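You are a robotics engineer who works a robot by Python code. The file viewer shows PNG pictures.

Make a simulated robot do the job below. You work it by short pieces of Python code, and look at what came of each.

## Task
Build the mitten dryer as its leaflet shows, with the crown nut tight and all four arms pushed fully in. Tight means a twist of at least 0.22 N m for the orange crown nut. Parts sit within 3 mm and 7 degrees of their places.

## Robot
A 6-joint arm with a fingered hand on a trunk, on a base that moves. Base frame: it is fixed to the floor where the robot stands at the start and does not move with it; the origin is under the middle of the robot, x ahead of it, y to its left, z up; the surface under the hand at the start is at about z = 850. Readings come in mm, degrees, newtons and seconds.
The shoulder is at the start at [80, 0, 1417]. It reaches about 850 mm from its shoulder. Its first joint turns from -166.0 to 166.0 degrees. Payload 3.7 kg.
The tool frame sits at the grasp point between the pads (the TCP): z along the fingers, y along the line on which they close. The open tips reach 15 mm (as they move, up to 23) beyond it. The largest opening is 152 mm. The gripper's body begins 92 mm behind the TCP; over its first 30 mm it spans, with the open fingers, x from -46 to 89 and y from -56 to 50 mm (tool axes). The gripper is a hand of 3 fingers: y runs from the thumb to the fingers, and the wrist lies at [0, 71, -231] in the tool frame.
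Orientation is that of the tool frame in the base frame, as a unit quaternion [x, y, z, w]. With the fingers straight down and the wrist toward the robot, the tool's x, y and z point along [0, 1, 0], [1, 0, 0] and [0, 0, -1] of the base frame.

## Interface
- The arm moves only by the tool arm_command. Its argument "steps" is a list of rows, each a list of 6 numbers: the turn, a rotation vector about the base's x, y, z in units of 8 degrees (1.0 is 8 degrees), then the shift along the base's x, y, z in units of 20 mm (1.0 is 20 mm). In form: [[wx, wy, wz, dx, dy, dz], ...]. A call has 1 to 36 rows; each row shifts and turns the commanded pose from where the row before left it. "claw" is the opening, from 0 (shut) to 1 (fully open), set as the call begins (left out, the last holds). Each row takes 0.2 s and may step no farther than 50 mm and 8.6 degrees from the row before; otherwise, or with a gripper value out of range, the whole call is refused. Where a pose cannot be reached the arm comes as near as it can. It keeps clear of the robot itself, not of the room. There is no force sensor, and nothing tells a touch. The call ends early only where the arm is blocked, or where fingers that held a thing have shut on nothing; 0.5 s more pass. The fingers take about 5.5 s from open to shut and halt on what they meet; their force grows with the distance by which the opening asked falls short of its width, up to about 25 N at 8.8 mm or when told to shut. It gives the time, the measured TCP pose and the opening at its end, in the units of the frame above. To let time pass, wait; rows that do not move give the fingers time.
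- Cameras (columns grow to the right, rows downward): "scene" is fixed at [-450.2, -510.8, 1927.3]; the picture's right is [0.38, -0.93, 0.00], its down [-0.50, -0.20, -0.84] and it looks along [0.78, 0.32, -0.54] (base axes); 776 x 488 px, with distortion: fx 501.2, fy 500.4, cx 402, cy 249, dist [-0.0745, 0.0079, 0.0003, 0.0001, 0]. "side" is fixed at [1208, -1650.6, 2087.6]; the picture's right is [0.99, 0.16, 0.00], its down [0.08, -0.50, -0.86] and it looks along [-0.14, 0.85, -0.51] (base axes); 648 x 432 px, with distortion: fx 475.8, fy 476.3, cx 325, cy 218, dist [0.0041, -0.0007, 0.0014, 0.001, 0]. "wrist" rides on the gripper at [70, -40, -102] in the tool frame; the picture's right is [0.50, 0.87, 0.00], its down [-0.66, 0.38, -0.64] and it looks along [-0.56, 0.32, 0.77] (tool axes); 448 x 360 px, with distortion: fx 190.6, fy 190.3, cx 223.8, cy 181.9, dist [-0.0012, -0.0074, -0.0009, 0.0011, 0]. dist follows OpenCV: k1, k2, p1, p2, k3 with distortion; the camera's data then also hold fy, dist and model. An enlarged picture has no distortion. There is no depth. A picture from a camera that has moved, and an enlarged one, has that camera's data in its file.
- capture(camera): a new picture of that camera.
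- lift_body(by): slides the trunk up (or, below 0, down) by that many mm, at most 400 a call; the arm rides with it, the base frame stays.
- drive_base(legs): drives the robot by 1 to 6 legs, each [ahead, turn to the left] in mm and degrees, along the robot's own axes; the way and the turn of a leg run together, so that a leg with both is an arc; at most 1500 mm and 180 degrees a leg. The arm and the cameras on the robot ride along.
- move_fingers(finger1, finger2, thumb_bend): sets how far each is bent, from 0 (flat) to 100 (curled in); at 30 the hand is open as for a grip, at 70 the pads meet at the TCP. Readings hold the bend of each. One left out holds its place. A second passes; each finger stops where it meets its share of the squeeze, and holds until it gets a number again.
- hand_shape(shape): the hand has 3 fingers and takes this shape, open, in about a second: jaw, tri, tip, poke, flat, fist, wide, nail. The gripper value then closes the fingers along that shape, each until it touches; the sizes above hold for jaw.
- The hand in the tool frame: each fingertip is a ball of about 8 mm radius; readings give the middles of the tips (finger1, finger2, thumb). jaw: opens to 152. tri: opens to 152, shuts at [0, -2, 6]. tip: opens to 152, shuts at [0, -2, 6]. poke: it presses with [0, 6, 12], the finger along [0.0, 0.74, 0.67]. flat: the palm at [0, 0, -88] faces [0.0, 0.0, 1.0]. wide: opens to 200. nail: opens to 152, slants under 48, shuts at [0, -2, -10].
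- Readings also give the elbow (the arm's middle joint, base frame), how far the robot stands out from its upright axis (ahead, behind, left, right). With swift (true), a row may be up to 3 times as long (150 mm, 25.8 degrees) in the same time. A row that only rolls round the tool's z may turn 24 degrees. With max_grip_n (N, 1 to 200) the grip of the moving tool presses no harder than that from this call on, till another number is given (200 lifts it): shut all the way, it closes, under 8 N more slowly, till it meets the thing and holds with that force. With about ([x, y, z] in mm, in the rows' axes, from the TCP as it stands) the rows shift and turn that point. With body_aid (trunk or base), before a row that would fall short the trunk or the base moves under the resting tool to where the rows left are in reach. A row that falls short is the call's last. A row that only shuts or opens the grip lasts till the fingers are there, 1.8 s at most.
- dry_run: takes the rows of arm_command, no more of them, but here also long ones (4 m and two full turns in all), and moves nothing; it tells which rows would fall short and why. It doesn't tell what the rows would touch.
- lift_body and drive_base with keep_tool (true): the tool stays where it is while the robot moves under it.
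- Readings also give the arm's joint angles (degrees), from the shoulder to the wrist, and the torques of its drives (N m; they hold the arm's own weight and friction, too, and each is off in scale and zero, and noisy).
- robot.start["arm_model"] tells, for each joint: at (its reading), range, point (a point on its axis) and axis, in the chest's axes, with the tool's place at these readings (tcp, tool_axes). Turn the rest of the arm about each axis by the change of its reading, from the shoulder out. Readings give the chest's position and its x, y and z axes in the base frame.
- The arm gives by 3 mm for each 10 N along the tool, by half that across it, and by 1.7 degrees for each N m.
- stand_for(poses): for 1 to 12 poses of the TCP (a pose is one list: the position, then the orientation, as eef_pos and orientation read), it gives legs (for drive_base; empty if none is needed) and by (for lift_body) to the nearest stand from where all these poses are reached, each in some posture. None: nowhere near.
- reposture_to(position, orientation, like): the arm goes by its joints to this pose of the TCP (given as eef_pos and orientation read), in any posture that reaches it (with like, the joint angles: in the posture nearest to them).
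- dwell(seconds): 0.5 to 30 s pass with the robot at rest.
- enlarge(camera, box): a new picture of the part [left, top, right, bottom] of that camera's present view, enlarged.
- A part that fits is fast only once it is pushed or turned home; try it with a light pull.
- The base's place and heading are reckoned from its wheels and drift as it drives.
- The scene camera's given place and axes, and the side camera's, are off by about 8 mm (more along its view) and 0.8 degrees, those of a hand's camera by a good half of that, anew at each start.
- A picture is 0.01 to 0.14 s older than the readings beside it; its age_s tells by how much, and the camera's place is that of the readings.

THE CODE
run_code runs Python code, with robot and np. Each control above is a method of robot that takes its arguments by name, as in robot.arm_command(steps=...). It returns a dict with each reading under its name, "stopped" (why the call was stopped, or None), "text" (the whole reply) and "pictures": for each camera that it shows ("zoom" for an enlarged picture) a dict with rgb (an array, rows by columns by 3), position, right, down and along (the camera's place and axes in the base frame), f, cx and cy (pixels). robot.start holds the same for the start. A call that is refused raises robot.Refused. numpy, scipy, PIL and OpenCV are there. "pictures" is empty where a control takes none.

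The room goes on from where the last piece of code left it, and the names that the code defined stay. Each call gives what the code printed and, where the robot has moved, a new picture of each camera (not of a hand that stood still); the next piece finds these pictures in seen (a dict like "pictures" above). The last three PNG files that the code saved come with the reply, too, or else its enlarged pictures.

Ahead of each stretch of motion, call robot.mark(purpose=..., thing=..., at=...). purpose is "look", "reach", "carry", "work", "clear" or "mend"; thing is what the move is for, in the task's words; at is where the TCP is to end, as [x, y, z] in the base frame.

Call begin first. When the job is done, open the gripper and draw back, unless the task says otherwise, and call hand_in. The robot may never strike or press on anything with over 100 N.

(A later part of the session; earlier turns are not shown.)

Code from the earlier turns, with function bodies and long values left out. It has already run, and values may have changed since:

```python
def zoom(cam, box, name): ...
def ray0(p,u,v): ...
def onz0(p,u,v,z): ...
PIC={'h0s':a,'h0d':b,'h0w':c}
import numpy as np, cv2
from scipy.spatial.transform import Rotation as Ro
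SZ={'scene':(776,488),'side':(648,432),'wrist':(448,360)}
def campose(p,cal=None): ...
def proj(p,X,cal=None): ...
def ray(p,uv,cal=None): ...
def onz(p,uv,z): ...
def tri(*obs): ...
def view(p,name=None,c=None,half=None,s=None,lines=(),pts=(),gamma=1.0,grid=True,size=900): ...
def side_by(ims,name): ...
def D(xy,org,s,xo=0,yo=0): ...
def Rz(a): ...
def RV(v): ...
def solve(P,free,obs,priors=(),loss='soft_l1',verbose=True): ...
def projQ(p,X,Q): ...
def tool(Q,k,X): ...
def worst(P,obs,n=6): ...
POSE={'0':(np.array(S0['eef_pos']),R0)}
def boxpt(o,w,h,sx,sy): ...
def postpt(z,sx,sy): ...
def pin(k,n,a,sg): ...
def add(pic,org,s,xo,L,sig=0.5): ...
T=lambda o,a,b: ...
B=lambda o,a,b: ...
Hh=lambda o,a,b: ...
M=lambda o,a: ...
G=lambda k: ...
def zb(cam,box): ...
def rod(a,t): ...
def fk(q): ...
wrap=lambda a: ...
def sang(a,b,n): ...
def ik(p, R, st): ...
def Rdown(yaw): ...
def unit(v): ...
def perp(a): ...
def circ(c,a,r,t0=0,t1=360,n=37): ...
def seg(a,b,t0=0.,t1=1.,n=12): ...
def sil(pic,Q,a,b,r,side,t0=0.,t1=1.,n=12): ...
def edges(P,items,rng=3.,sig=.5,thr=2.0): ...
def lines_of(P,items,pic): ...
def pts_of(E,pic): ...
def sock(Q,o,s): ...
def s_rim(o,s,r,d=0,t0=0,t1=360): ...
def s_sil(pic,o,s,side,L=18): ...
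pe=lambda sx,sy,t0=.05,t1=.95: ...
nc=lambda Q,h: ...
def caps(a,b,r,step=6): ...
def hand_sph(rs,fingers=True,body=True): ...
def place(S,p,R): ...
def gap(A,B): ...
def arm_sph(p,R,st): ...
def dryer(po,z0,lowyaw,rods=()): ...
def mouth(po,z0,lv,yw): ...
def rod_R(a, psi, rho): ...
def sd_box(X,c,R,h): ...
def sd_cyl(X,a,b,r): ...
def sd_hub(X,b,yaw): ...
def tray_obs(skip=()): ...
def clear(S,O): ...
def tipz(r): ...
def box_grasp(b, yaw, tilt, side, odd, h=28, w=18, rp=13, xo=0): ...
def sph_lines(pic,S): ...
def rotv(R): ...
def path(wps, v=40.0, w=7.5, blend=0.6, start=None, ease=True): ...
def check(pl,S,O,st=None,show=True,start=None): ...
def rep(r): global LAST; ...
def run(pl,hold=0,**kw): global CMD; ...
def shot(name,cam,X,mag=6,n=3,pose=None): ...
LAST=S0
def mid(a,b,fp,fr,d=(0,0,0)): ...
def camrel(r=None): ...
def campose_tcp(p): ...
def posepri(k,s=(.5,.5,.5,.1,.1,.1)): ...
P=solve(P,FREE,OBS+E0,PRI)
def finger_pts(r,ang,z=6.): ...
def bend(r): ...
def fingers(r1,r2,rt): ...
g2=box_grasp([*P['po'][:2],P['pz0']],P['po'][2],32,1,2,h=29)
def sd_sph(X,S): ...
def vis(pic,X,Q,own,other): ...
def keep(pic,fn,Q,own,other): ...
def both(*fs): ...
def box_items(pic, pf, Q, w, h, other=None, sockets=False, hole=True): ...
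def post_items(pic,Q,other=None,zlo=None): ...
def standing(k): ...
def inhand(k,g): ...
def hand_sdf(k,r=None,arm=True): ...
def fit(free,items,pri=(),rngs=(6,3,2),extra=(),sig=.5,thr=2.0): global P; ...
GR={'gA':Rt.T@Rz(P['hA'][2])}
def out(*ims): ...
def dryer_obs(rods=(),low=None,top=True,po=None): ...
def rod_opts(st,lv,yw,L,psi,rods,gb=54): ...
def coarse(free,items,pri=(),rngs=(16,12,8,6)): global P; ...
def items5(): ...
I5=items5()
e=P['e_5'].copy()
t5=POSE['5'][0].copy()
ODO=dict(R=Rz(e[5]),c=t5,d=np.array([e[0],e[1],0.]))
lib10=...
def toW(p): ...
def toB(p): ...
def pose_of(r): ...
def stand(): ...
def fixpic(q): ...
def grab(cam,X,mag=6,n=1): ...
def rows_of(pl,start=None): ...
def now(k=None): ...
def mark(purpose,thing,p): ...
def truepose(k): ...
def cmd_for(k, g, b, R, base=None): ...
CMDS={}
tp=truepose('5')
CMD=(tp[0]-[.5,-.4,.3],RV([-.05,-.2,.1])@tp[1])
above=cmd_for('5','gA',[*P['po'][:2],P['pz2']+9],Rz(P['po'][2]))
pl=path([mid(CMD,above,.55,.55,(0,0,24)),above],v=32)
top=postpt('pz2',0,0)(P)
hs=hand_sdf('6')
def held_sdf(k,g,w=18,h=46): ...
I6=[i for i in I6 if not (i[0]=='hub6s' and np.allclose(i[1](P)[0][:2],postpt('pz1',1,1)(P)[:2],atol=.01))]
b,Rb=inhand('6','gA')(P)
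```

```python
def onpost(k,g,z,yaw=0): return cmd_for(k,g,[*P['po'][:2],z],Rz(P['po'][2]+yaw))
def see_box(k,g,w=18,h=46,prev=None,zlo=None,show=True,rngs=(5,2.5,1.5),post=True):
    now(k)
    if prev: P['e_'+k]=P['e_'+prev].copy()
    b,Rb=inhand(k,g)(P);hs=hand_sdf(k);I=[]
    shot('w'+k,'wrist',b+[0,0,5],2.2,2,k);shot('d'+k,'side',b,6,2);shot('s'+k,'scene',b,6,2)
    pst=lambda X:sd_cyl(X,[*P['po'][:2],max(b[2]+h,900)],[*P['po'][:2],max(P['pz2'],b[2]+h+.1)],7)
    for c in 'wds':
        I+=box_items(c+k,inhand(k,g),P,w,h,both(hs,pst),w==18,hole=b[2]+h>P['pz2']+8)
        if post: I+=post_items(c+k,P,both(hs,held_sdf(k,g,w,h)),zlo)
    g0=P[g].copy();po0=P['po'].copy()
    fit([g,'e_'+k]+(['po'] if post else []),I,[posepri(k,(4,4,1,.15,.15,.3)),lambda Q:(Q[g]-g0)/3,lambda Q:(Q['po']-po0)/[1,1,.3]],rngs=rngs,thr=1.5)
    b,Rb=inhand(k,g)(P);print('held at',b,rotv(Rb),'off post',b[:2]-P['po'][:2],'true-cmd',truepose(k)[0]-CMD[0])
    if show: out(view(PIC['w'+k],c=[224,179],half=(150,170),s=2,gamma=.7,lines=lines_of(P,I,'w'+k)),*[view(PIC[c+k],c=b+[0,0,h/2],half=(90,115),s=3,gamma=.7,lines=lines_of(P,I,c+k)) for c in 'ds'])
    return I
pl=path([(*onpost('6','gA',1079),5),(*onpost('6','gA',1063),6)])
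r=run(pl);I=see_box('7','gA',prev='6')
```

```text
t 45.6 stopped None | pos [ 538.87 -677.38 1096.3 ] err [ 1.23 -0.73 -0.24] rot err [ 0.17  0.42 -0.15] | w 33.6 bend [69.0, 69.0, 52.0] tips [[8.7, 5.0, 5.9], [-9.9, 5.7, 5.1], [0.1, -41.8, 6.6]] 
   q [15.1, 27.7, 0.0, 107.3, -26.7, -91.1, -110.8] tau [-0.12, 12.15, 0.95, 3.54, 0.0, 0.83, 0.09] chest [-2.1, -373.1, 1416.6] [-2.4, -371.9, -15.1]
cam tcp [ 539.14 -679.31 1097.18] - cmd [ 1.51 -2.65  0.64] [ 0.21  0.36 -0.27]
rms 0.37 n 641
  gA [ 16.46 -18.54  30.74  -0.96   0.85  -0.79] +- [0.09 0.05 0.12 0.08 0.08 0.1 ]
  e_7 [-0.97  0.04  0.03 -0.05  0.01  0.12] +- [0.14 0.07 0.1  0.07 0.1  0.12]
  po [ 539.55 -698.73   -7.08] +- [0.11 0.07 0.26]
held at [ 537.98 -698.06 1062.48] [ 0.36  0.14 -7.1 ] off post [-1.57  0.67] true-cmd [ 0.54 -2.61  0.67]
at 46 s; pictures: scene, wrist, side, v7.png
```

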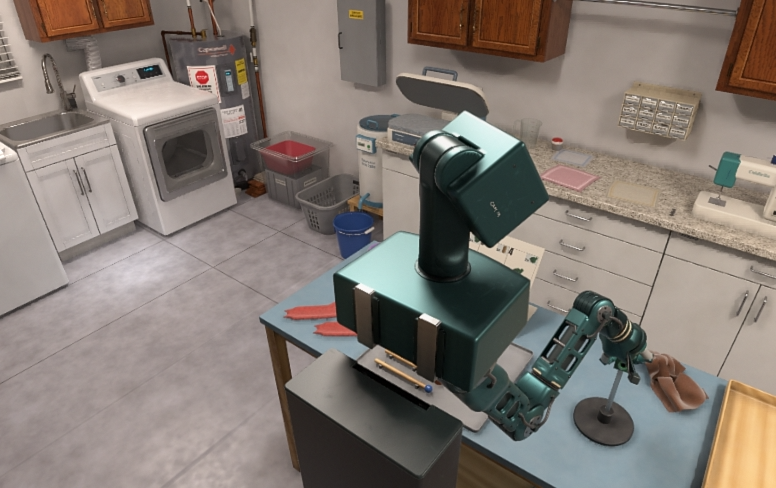

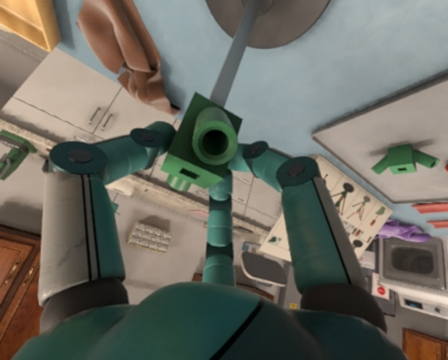

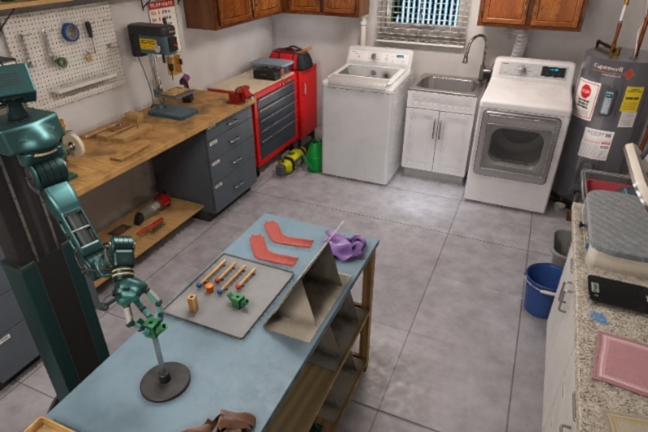

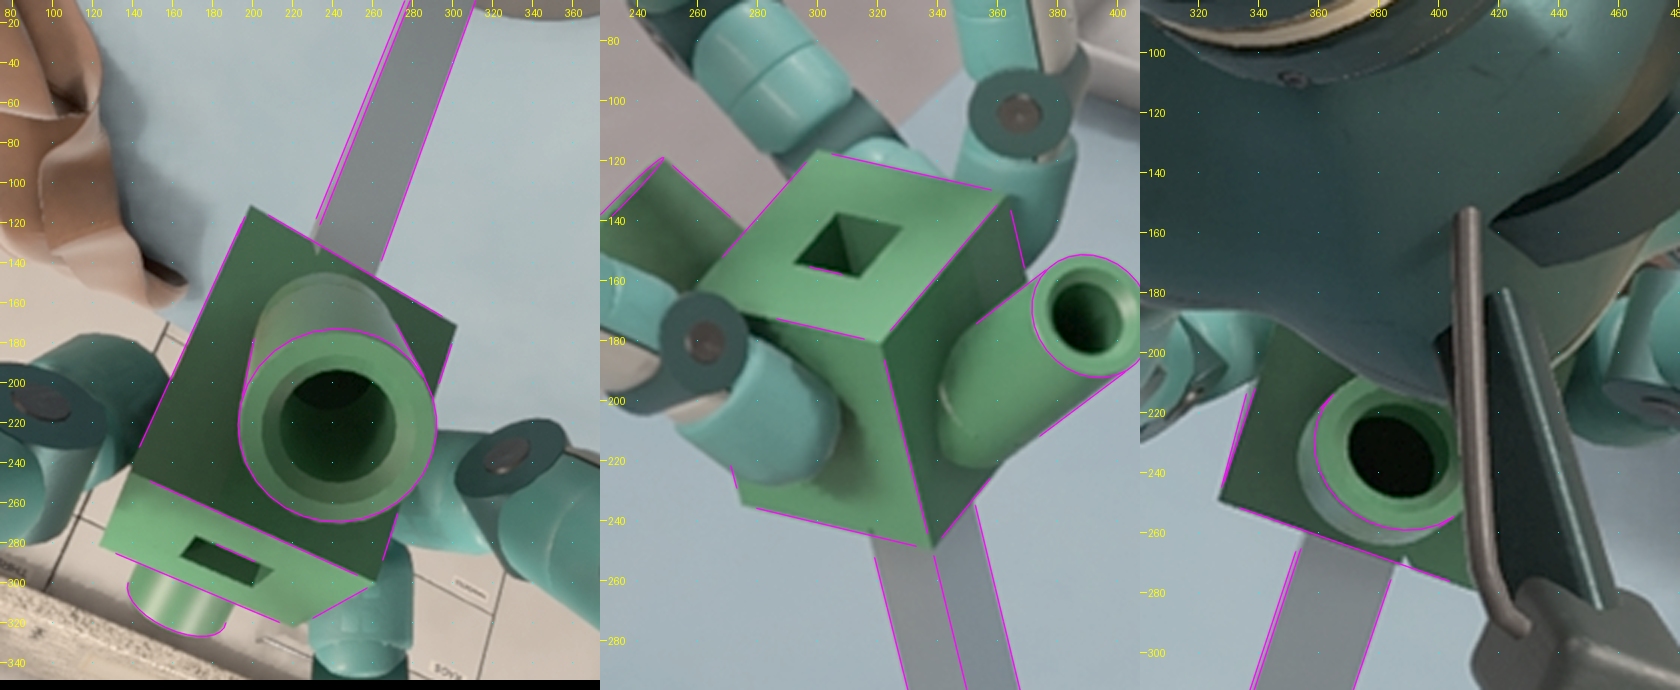

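```python
def blend(a,b,f): return mid(a,b,f,f)
tg=lambda z: blend(onpost('6','gA',z),onpost('7','gA',z),.75)
pl=path([(*tg(1061.5),2),(*tg(1052),3),(*tg(1036),6)])
r=run(pl);I=see_box('8','gA',prev='7')
```

```text
t 47.9 stopped None | pos [ 539.07 -677.68 1068.5 ] err [ 0.25 -0.66 -1.31] rot err [ 0.05  0.29 -0.35] | w 36.4 bend [67.0, 67.0, 53.0] tips [[12.3, 6.8, 6.7], [-12.1, 7.1, 6.4], [-0.3, -43.6, 6.7]] 
   q [14.8, 25.0, 0.0, 104.7, -27.2, -86.1, -108.2] tau [-0.92, 12.21, 0.74, 3.66, 0.49, 0.86, 0.07] chest [-2.5, -373.1, 1416.5] [-2.4, -371.9, -15.1]
cam tcp [ 540.79 -679.28 1070.12] - cmd [ 1.98 -2.25  0.31] [ 0.02  0.29 -0.25]
rms 0.38 n 600
  gA [ 16.91 -18.59  31.43  -0.85   1.34  -1.28] +- [0.09 0.05 0.12 0.08 0.07 0.08]
  e_8 [-1.13 -0.08 -0.15  0.    0.    0.19] +- [0.14 0.07 0.1  0.06 0.1  0.12]
  po [ 539.46 -698.66   -7.18] +- [0.11 0.07 0.25]
held at [ 539.57 -698.48 1034.56] [-0.37  0.46 -6.7 ] off post [0.11 0.19] true-cmd [ 0.85 -2.33  0.16]
at 48 s; pictures: scene, wrist, side, v8.png
```

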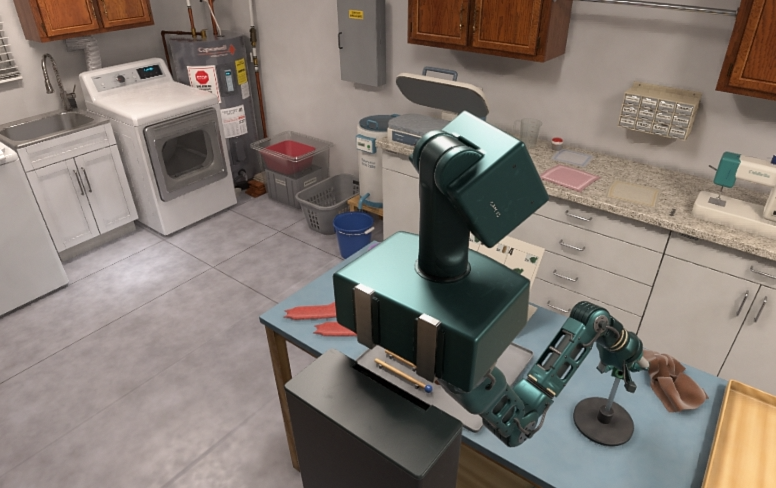

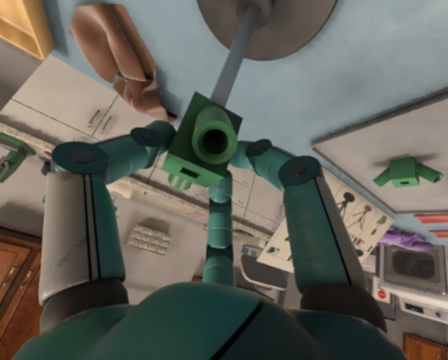

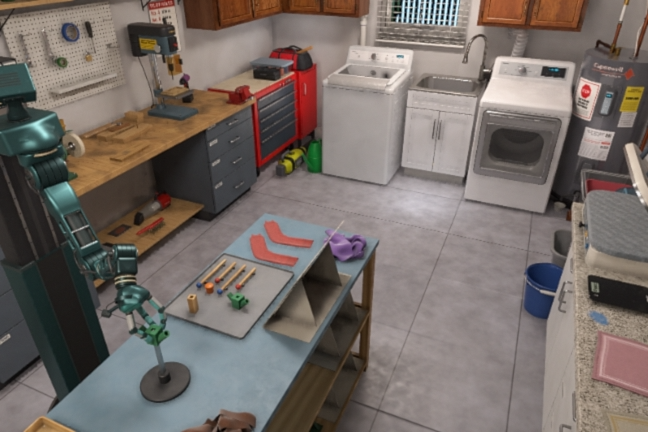

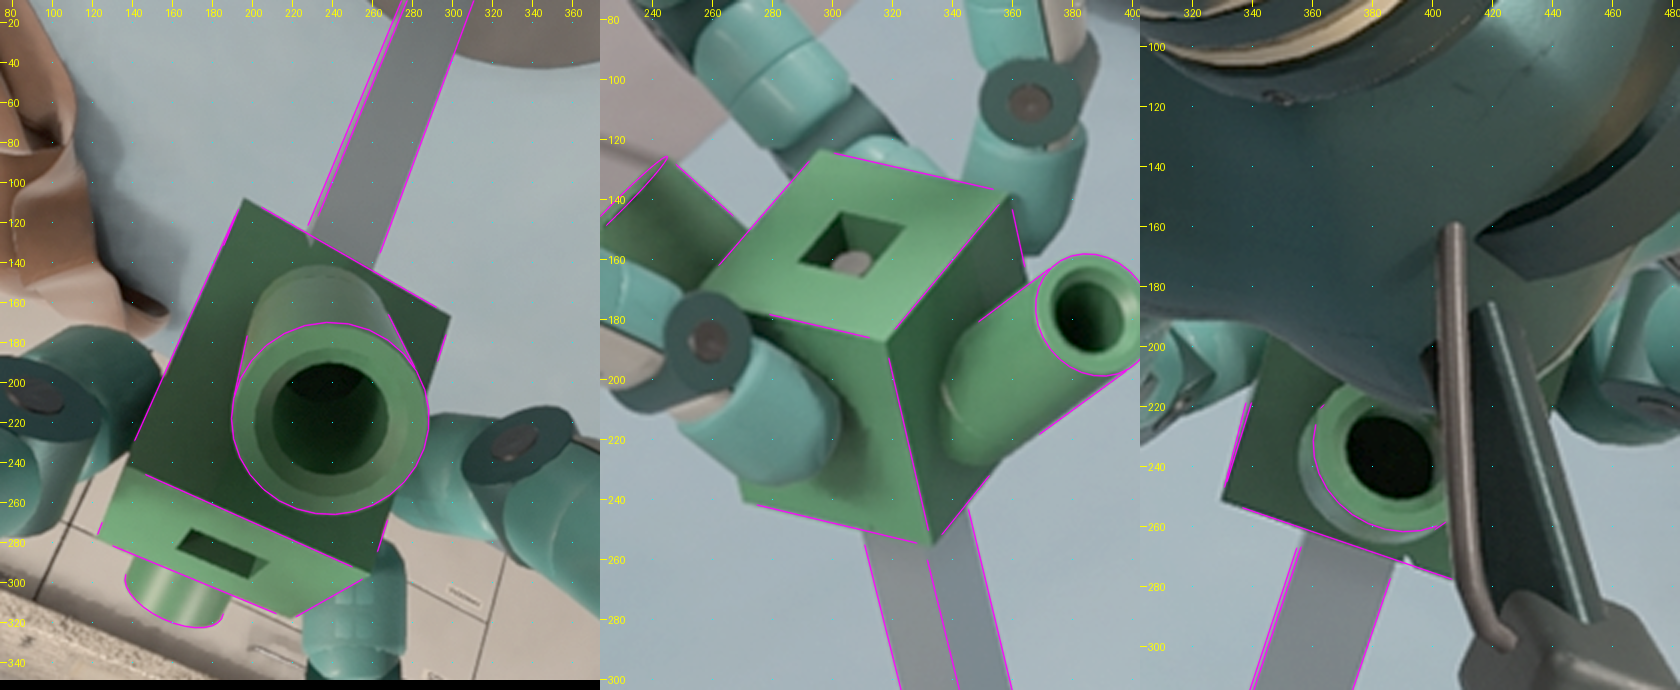

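```python
p0,Rc=CMD
pl=path([(p0+[0,0,-100],Rc)],v=12)
check(pl,hand_sph([14,14,44]),tray_obs(['hA']),show=False)
check(path([(p0+[0,0,-135],Rc)],v=12),hand_sph([14,14,44],False),tray_obs(['hA']),show=False)
r=run(pl);I=see_box('9','gA',prev='8')
shot('x','side',postpt('pz2',0,0)(P)-[0,0,60],5,1);out(view(PIC['x'],s=2))
```

```text
rows 11 min margin 29 hand (5.2, 'post') arm (129.9, 'post') max dq 2
rows 13 min margin 30 hand (13.1, 'post') arm (115.4, 'post') max dq 2
t 50.6 stopped None | pos [ 539.97 -676.78  969.8 ] err [ 1.15  0.24 -0.01] rot err [ 0.13  0.28 -0.2 ] | w 33.6 bend [70.0, 70.0, 51.0] tips [[7.2, 3.8, 4.9], [-6.8, 4.1, 4.8], [0.7, -44.3, 5.8]] 
   q [14.8, 18.6, 0.0, 91.8, -29.2, -69.0, -98.8] tau [0.97, 11.87, 0.63, 3.98, -0.42, 0.87, 0.02] chest [-2.3, -373.1, 1416.5] [-2.4, -371.9, -15.1]
cam tcp [ 540.52 -677.17  968.94] - cmd [ 1.7  -0.15 -0.87] [ 0.05  0.28 -0.06]
rms 0.72 n 351
  gA [ 17.36 -21.07  31.42   1.04   1.07  -0.97] +- [0.13 0.1  0.17 0.11 0.1  0.12]
  e_9 [-1.69 -0.58  1.1  -0.05 -0.11  2.18] +- [0.22 0.07 0.11 0.06 0.12 0.18]
  po [ 539.2  -698.52   -7.17] +- [0.07 0.07 0.25]
held at [ 538.88 -699.29  934.42] [-1.85  0.14 -5.8 ] off post [-0.32 -0.77] true-cmd [ 0.01 -0.72  0.23]
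at 51 s; pictures: scene, wrist, side, v9.png, v10.png
```

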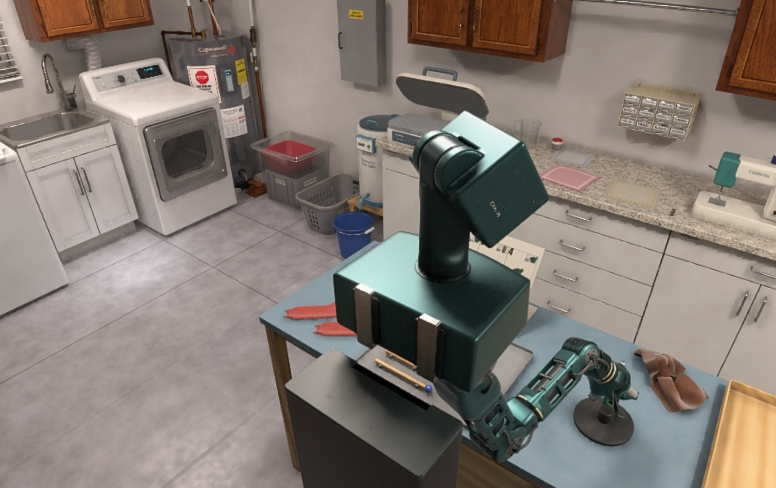

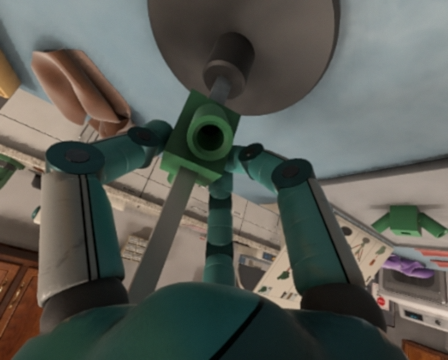

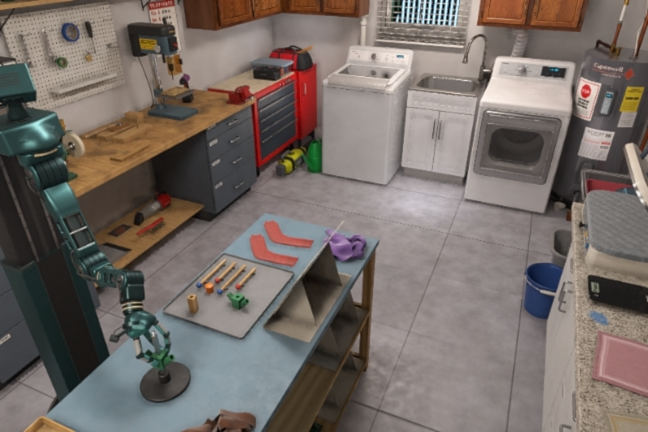

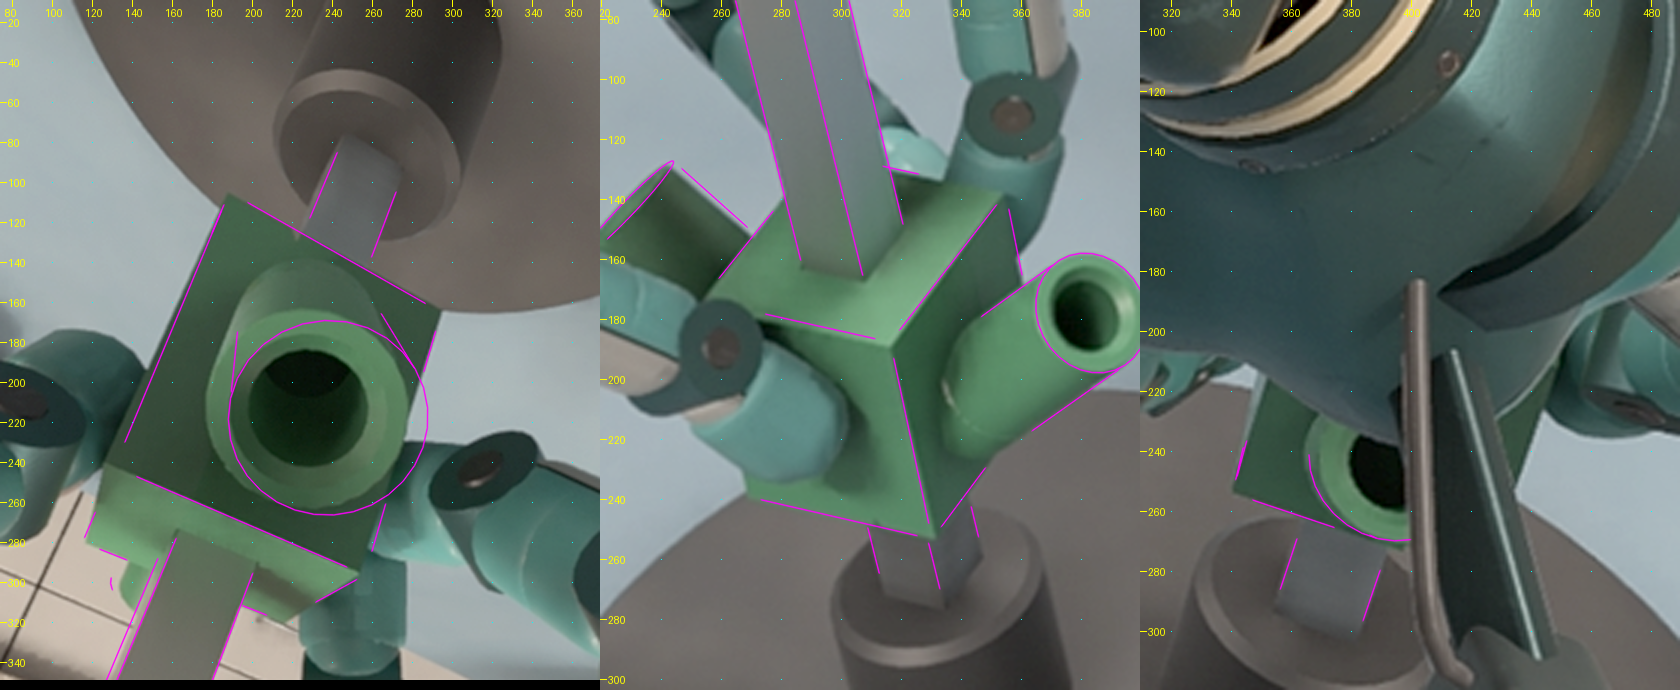

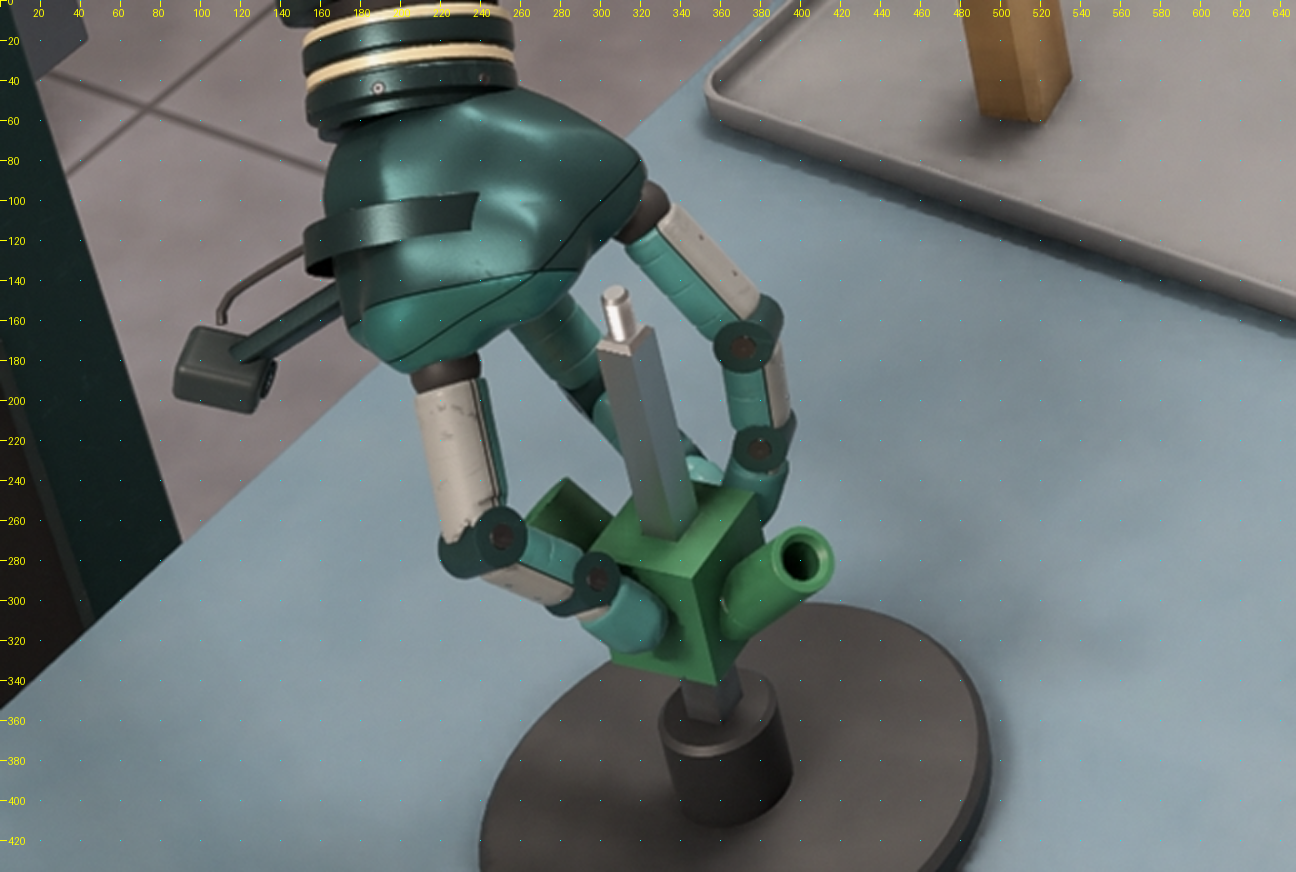

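```python
P['po']=np.array([539.45,-698.65,-7.1]);P['e_9']=P['e_8'].copy()
p0,Rc=CMD
r=run(path([(p0+[0,-1.5,-28],Rc,10),(p0+[0,-2,-36.5],Rc,4)]));now('10')
def seated(k,z,yaw=0): return lambda Q:(np.array([Q['po'][0],Q['po'][1],Q[z]]),Rz(Q['po'][2]+yaw+Q.get('y'+k,0)))
P['zA']=P['pz0'];P['yA']=0.
shot('d10','side',[*P['po'][:2],925],6,2);shot('w10','wrist',[*P['po'][:2],910],2,2,'10')
pst=lambda z:(lambda X:sd_cyl(X,[*P['po'][:2],z],[*P['po'][:2],P['pz2']],7.5))
I=box_items('d10',seated('A','zA'),P,18,46,both(hand_sdf('10'),pst(946)),True,False)
fit(['zA','yA'],I);print(P['pz0'])
out(view(PIC['w10'],s=2,gamma=.7),view(PIC['d10'],c=[324,218],half=120,s=3,gamma=.7,lines=lines_of(P,I,'d10')))
```

```text
t 52.5 stopped None | pos [ 540.57 -678.68  934.3 ] err [1.76 0.35 0.99] rot err [ 0.01  0.18 -0.23] | w 33.9 bend [69.0, 67.0, 52.0] tips [[9.4, 4.4, 7.0], [-11.0, 5.9, 7.2], [-0.4, -43.7, 7.0]] 
   q [15.0, 17.9, 0.0, 85.1, -30.8, -62.4, -94.9] tau [1.44, 11.6, 1.35, 3.79, -0.5, 0.78, -0.03] chest [-3.0, -371.7, 1415.8] [-2.4, -371.9, -15.1]
cam tcp [ 542.07 -680.76  935.67] - cmd [ 3.26 -1.73  2.36] [-0.03  0.2  -0.27]
rms 0.5 n 151
  zA 899.8 +- 0.07
  yA 0.74 +- 0.13
900.4309547613627
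at 52 s; pictures: scene, wrist, side, v11.png
```

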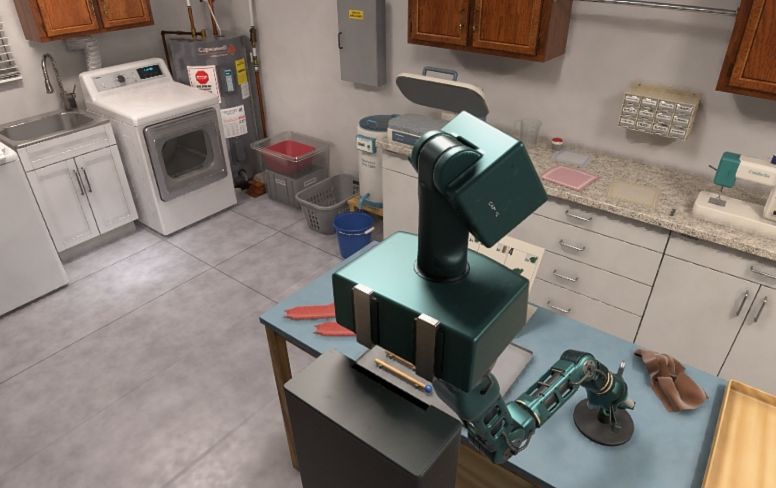

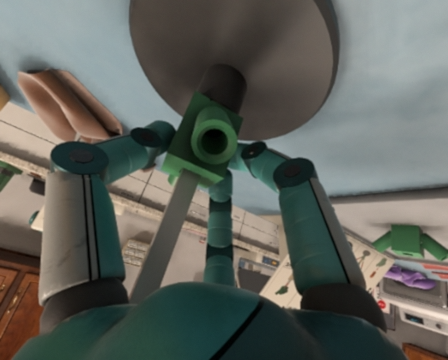

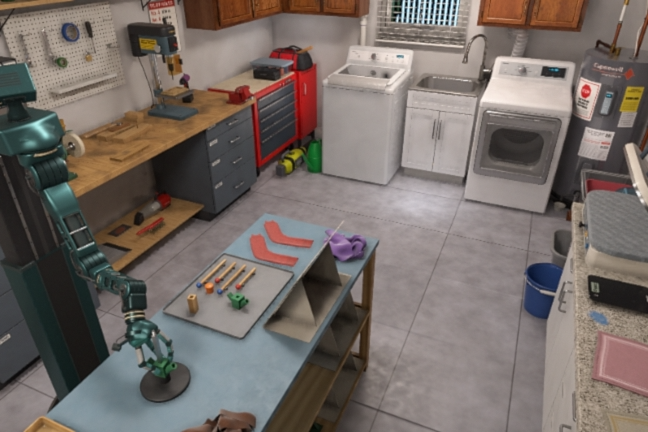

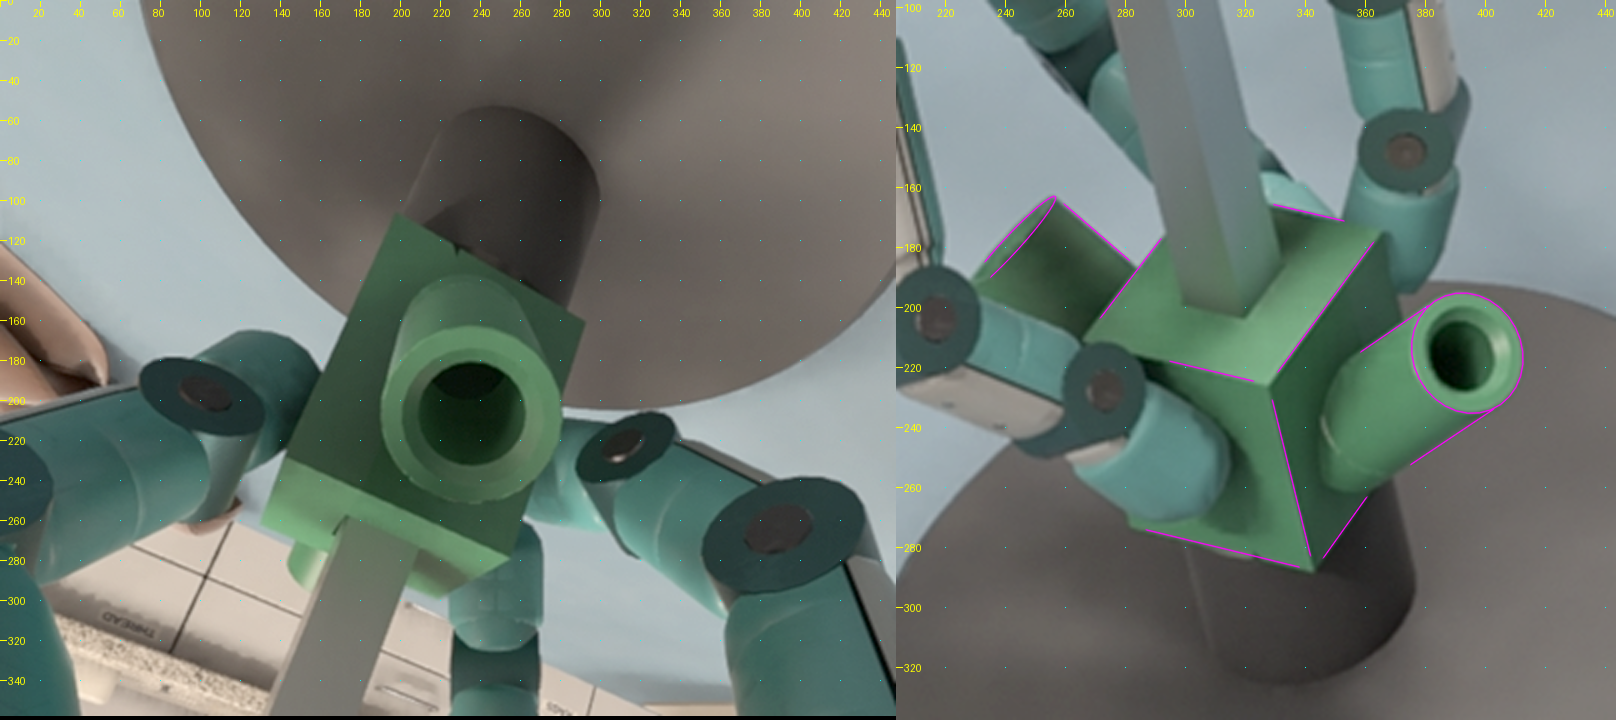

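```python
st=stand()
for yaw0,tilt in [(0,32),(0,20),(90,0),(90,15),(90,-15),(90,25)]:
    p,R,rs=box_grasp([*P['sp'][:2],P['zt']],P['sp'][2]+yaw0,tilt,1,2,h=52,w=13,rp=10);p2,R2,_=box_grasp([*P['po'][:2],946],P['po'][2]+yaw0,tilt,1,2,h=52,w=13,rp=10)
    print('sp',yaw0,tilt,[round(arm_sph(a,b,st)[0]) for a,b in ((p,R),(p+[0,0,80],R),(p+[20,-150,220],R),(p2+[0,0,140],R2),(p2,R2))],clear(place(hand_sph([21,21,50]),p,R),tray_obs(['hA','sp'])),round(np.linalg.norm(rotv(R@CMD[1].T))))
for side,tilt,yw in [(1,0,83),(1,15,83),(1,25,83),(-1,0,-97),(-1,15,-97),(-1,25,-97)]:
    p,R,rs=box_grasp([*P['hB'][:2],P['zt']],P['hB'][2],tilt,side,2,h=29);p2,R2,_=box_grasp([*P['po'][:2],1016],yw,tilt,side,2,h=29)
    print('hB',side,tilt,[round(arm_sph(a,b,st)[0]) for a,b in ((p,R),(p+[0,0,80],R),(p2+[0,0,70],R2),(p2,R2))],clear(place(hand_sph([21,21,50]),p,R),tray_obs(['hA','sp','hB'])))
```

```text
sp 0 32 [24, 12, 5, 17, 40] (32.9, 'top') 8
sp 0 20 [15, 4, -3, 11, 31] (36.3, 'top') 15
sp 90 0 [-3, -4, 2, 13, 21] (42.5, 'top') 102
sp 90 15 [-8, -4, -6, 9, 21] (37.8, 'top') 99
sp 90 -15 [1, -5, 5, 17, 22] (37.8, 'top') 106
sp 90 25 [-4, -4, -6, 8, 24] (34.8, 'top') 98
hB 1 0 [-99, -99, 15, 18] (19.5, 'top')
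hB 1 15 [-99, -99, 11, 17] (14.8, 'top')
hB 1 25 [-99, 19, 10, 18] (11.8, 'top')
hB -1 0 [-99, 35, 15, 18] (19.5, 'top')
hB -1 15 [50, 38, 20, 21] (14.8, 'top')
hB -1 25 [59, 44, 23, 23] (11.8, 'top')
at 52 s; pictures: none, as the robot has not moved
```

```python
def world_obs(skip,stack=0,rods=()):
    O=tray_obs(skip);c=lambda z:np.array([*P['po'][:2],z]);z0=900.;low=P['po'][2]
    if stack>=1: O['h0']=lambda X:sd_hub(X,c(z0),low)
    if stack>=2: O['spc']=lambda X:sd_box(X,c(z0+81),Rz(low),[13,13,35])
    if stack>=3: O['h1']=lambda X:sd_hub(X,c(z0+116),low+90)
    if stack>=4: O['nut']=lambda X:sd_cyl(X,c(z0+162),c(z0+197),17)
    O.update({k:v for k,v in dryer_obs(rods).items() if k.startswith('rod')});return O
gS=box_grasp([*P['sp'][:2],P['zt']],P['sp'][2],32,1,2,h=44,w=13,rp=10);p,R,rs=gS
OFF=np.array([.5,-.5,.3]);pre=(p-R[:,2]*50-OFF,R)
p0,Rc=CMD;back=(p0-Rc[:,2]*85,Rc)
pl=path([(p0-Rc[:,2]*25,Rc,14),(*back,25),mid(back,pre,.6,.6,(-15,0,18)),pre],v=42)
O=world_obs(['hA'],1);check(pl[1:],hand_sph([21,21,50]),O,show=False,start=pl[0])
print([clear(place(hand_sph([21,21,50]),*x),O) for x in pl])
mark('clear','lower hub',back[0]);r=fingers(22,22,51)
```

```text
rows 13 min margin 17 hand (2.2, 'h0') arm (125.4, 'post') max dq 8
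[(2.1, 'h0'), (2.9, 'h0'), (7.4, 'h0'), (17.4, 'post'), (31.2, 'post'), (39.7, 'post'), (56.2, 'h0'), (85.7, 'h0'), (111.6, 'top'), (89.6, 'sp'), (53.8, 'sp'), (27.8, 'sp'), (20.3, 'sp'), (19.8, 'sp')]
t 53.5 stopped None | pos [ 539.47 -681.18  932.9 ] err [ 0.66 -2.16 -0.41] rot err [ 0.02  0.29 -0.24] | w 52.4 bend [62.0, 62.0, 47.0] tips [[20.0, 12.0, 6.5], [-21.1, 11.5, 6.3], [-0.3, -52.6, 6.3]] 
   q [15.1, 17.9, 0.0, 84.9, -30.7, -62.3, -95.0] tau [-0.28, 10.6, 0.8, 4.19, -0.14, 0.62, 0.07] chest [0.3, -372.3, 1416.5] [-2.4, -371.9, -15.1]
at 53 s; pictures: scene, wrist, side
```

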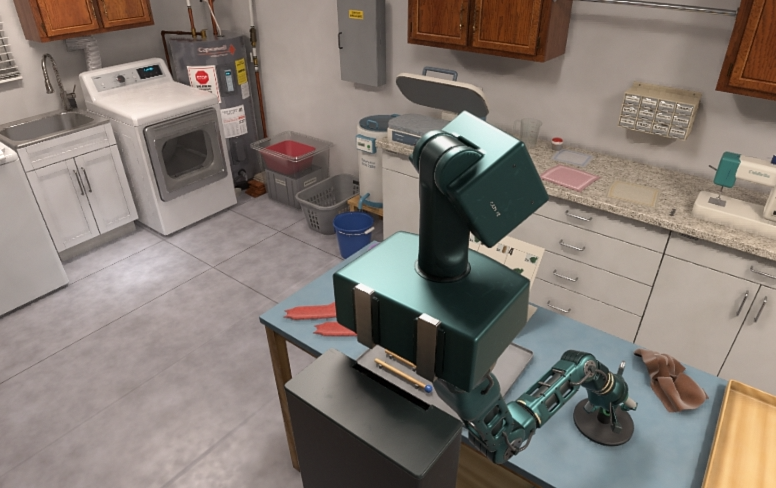

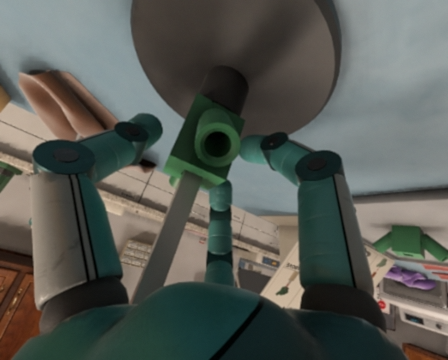

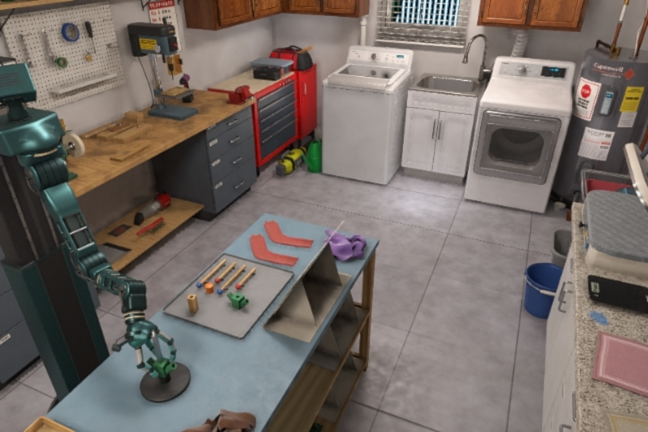

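```python
pl=path([(p0-Rc[:,2]*25+[0,2,0],Rc,14),(*back,25),mid(back,pre,.6,.6,(-15,0,18)),pre],v=42)
mark('reach','spacer',gS[0]);r=run(pl);now('11')
def see_stand(k,o,w,h,mag=2.2,free=()):
    c=np.array([*P[o][:2],P['zt']+h/2]);hs=hand_sdf(k);shot('w'+k,'wrist',c,mag,2,k);shot('d'+k,'side',c+[0,0,20],6,2)
    I=box_items('w'+k,standing(o),P,w,h,hs,w==18);Id=box_items('d'+k,standing(o),P,w,h,hs,w==18)
    pr=[posepri(k,(2,2,1,.1,.1,.15))];coarse(['e_'+k],I,pr,(10,8));fit(['e_'+k,o],I+Id,pr+[lambda Q,o0=P[o].copy():(Q[o]-o0)/.3],rngs=(4,2))
    print('true-cmd',truepose(k)[0]-CMD[0],rotv(truepose(k)[1]@CMD[1].T));tp=list(tool(P,k,LAST['fingertips']))
    out(view(PIC['w'+k],s=2,gamma=.7,lines=lines_of(P,I,'w'+k),pts=tp),view(PIC['d'+k],c=[324,218],half=120,s=3,gamma=.7,lines=lines_of(P,Id,'d'+k),pts=tp))
see_stand('11','sp',13,70)
```

```text
t 56.6 stopped None | pos [ 469.47 -348.43  943.2 ] err [ 2.12 -0.48 -2.  ] rot err [ 0.13  0.2  -0.55] | w 52.0 bend [62.0, 62.0, 47.0] tips [[20.0, 12.0, 6.5], [-21.1, 11.5, 6.3], [-0.3, -52.6, 6.3]] 
   q [-37.7, 0.0, 0.0, 111.6, -49.2, -98.0, -67.7] tau [0.68, 5.81, 0.88, 3.35, -0.39, 0.53, -0.05] chest [0.2, -372.4, 1416.5] [-2.4, -371.9, -15.1]
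cam tcp [ 469.24 -350.07  944.44] - cmd [ 1.88 -2.12 -0.76] [ 0.04  0.24 -0.52]
rms 0.53 n 298
  e_11 [-0.36  0.82 -0.41 -0.46 -0.01 -0.11] +- [0.28 0.15 0.15 0.1  0.09 0.16]
  sp [ 497.25 -364.82   -0.34] +- [0.07 0.09 0.22]
true-cmd [ 1.52 -1.3  -1.17] [-0.42  0.22 -0.64]
at 57 s; pictures: scene, wrist, side, v12.png
```

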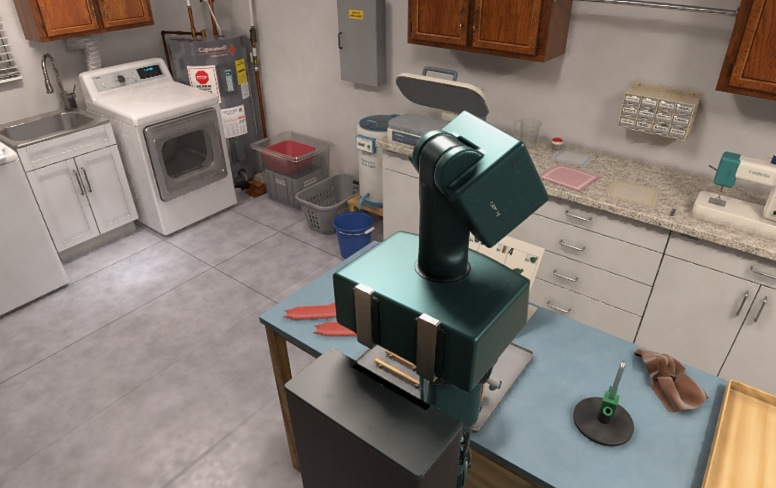

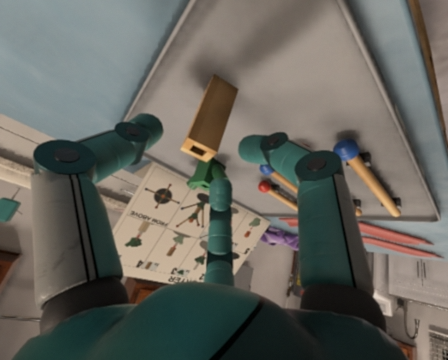

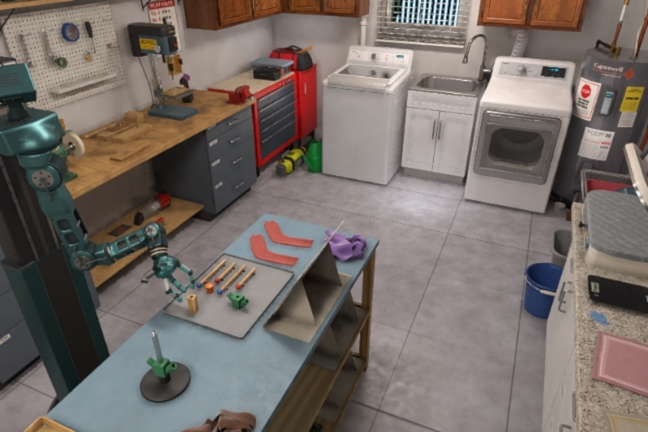

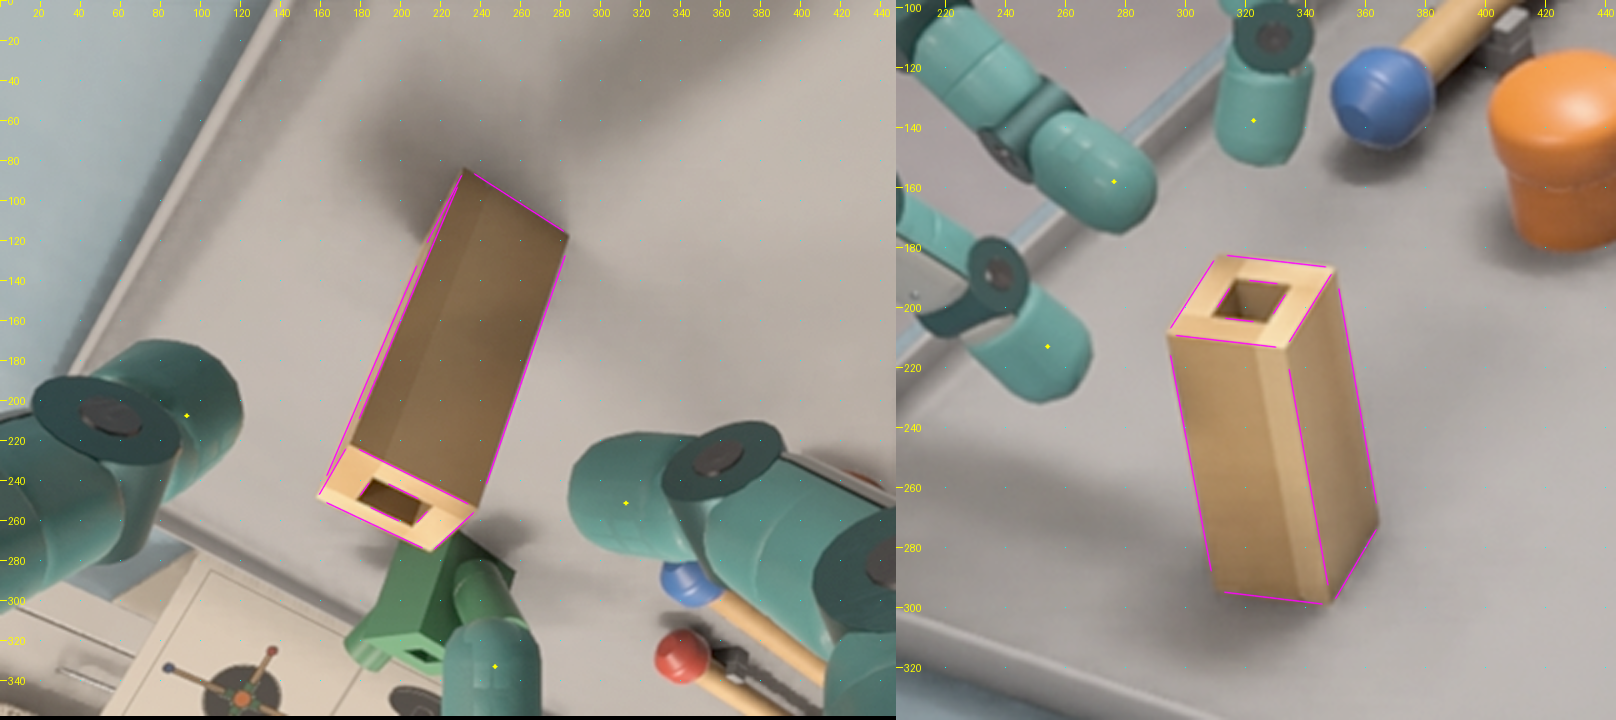

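```python
def corr(k,p,R,f=1.):
    t=truepose(k);c=CMDS[k];return p-f*(t[0]-c[0]),RV(-.7*f*rotv(t[1]@c[1].T))@R
gS=box_grasp([*P['sp'][:2],P['zt']],P['sp'][2],32,1,2,h=44,w=13,rp=10)
r=run(path([corr('11',gS[0],gS[1])],v=11))
r=fingers(8.5,8.5,32);now('12')
P['e_12']=P['e_11'].copy();t,Rt=truepose('12');GR['gS']=Rt.T@Rz(P['sp'][2]);P['gS']=np.r_[Rt.T@(np.array([*P['sp'][:2],P['zt']])-t),0,0,0];print(P['gS'])
c=np.array([*P['sp'][:2],890]);shot('w12','wrist',c,2.2,2,'12');shot('d12','side',c,6,2);hs=hand_sdf('12')
I=box_items('w12',inhand('12','gS'),P,13,70,hs)+box_items('d12',inhand('12','gS'),P,13,70,hs)
coarse(['gS'],I,[],(8,6));fit(['gS','e_12'],I,[posepri('12',(2,2,1,.2,.2,.2))],rngs=(3,2));print(inhand('12','gS')(P)[0],rotv(inhand('12','gS')(P)[1]))
out(view(PIC['w12'],s=2,gamma=.7,lines=lines_of(P,I,'w12')),view(PIC['d12'],c=[324,218],half=120,s=3,gamma=.7,lines=lines_of(P,I,'d12')))
```

```text
t 58.3 stopped None | pos [ 494.87 -346.87  903.  ] err [ 2.22  0.63 -1.27] rot err [0.07 0.47 0.01] | w 52.0 bend [62.0, 62.0, 47.0] tips [[20.0, 12.0, 6.5], [-21.1, 11.5, 6.3], [-0.3, -52.6, 6.3]] 
   q [-35.8, 2.6, 0.0, 100.0, -47.9, -89.9, -62.8] tau [0.2, 6.23, 0.68, 2.97, -0.55, 0.49, 0.06] chest [0.3, -372.3, 1416.5] [-2.4, -371.9, -15.1]
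t 59.6 stopped None | pos [ 494.47 -347.18  902.8 ] err [ 1.82  0.33 -1.47] rot err [-0.04  0.47 -0.03] | w 24.0 bend [70.0, 70.0, 56.0] tips [[6.7, 3.7, 5.7], [-6.3, 3.7, 5.9], [-0.1, -34.1, 5.7]] 
   q [-35.8, 2.5, 0.0, 100.1, -47.9, -89.9, -62.8] tau [0.03, 6.49, 0.69, 3.22, -0.55, 0.42, 0.05] chest [0.3, -372.3, 1416.5] [-2.4, -371.9, -15.1]
cam tcp [ 493.99 -348.64  904.34] - cmd [ 1.35 -1.14  0.07] [ 0.    0.43 -0.04]
[ 23.19 -16.86  44.41   0.     0.     0.  ]
rms 0.42 n 279
  gS [ 24.49 -15.72  43.34   0.22   0.87  -0.45] +- [0.1  0.06 0.12 0.12 0.13 0.17]
  e_12 [ 0.55  0.06  0.45 -0.1  -0.02 -0.  ] +- [0.55 0.93 0.86 0.16 0.15 0.18]
[ 496.54 -364.13  855.  ] [-0.07  0.86  0.03]
at 60 s; pictures: scene, wrist, side, v13.png
```

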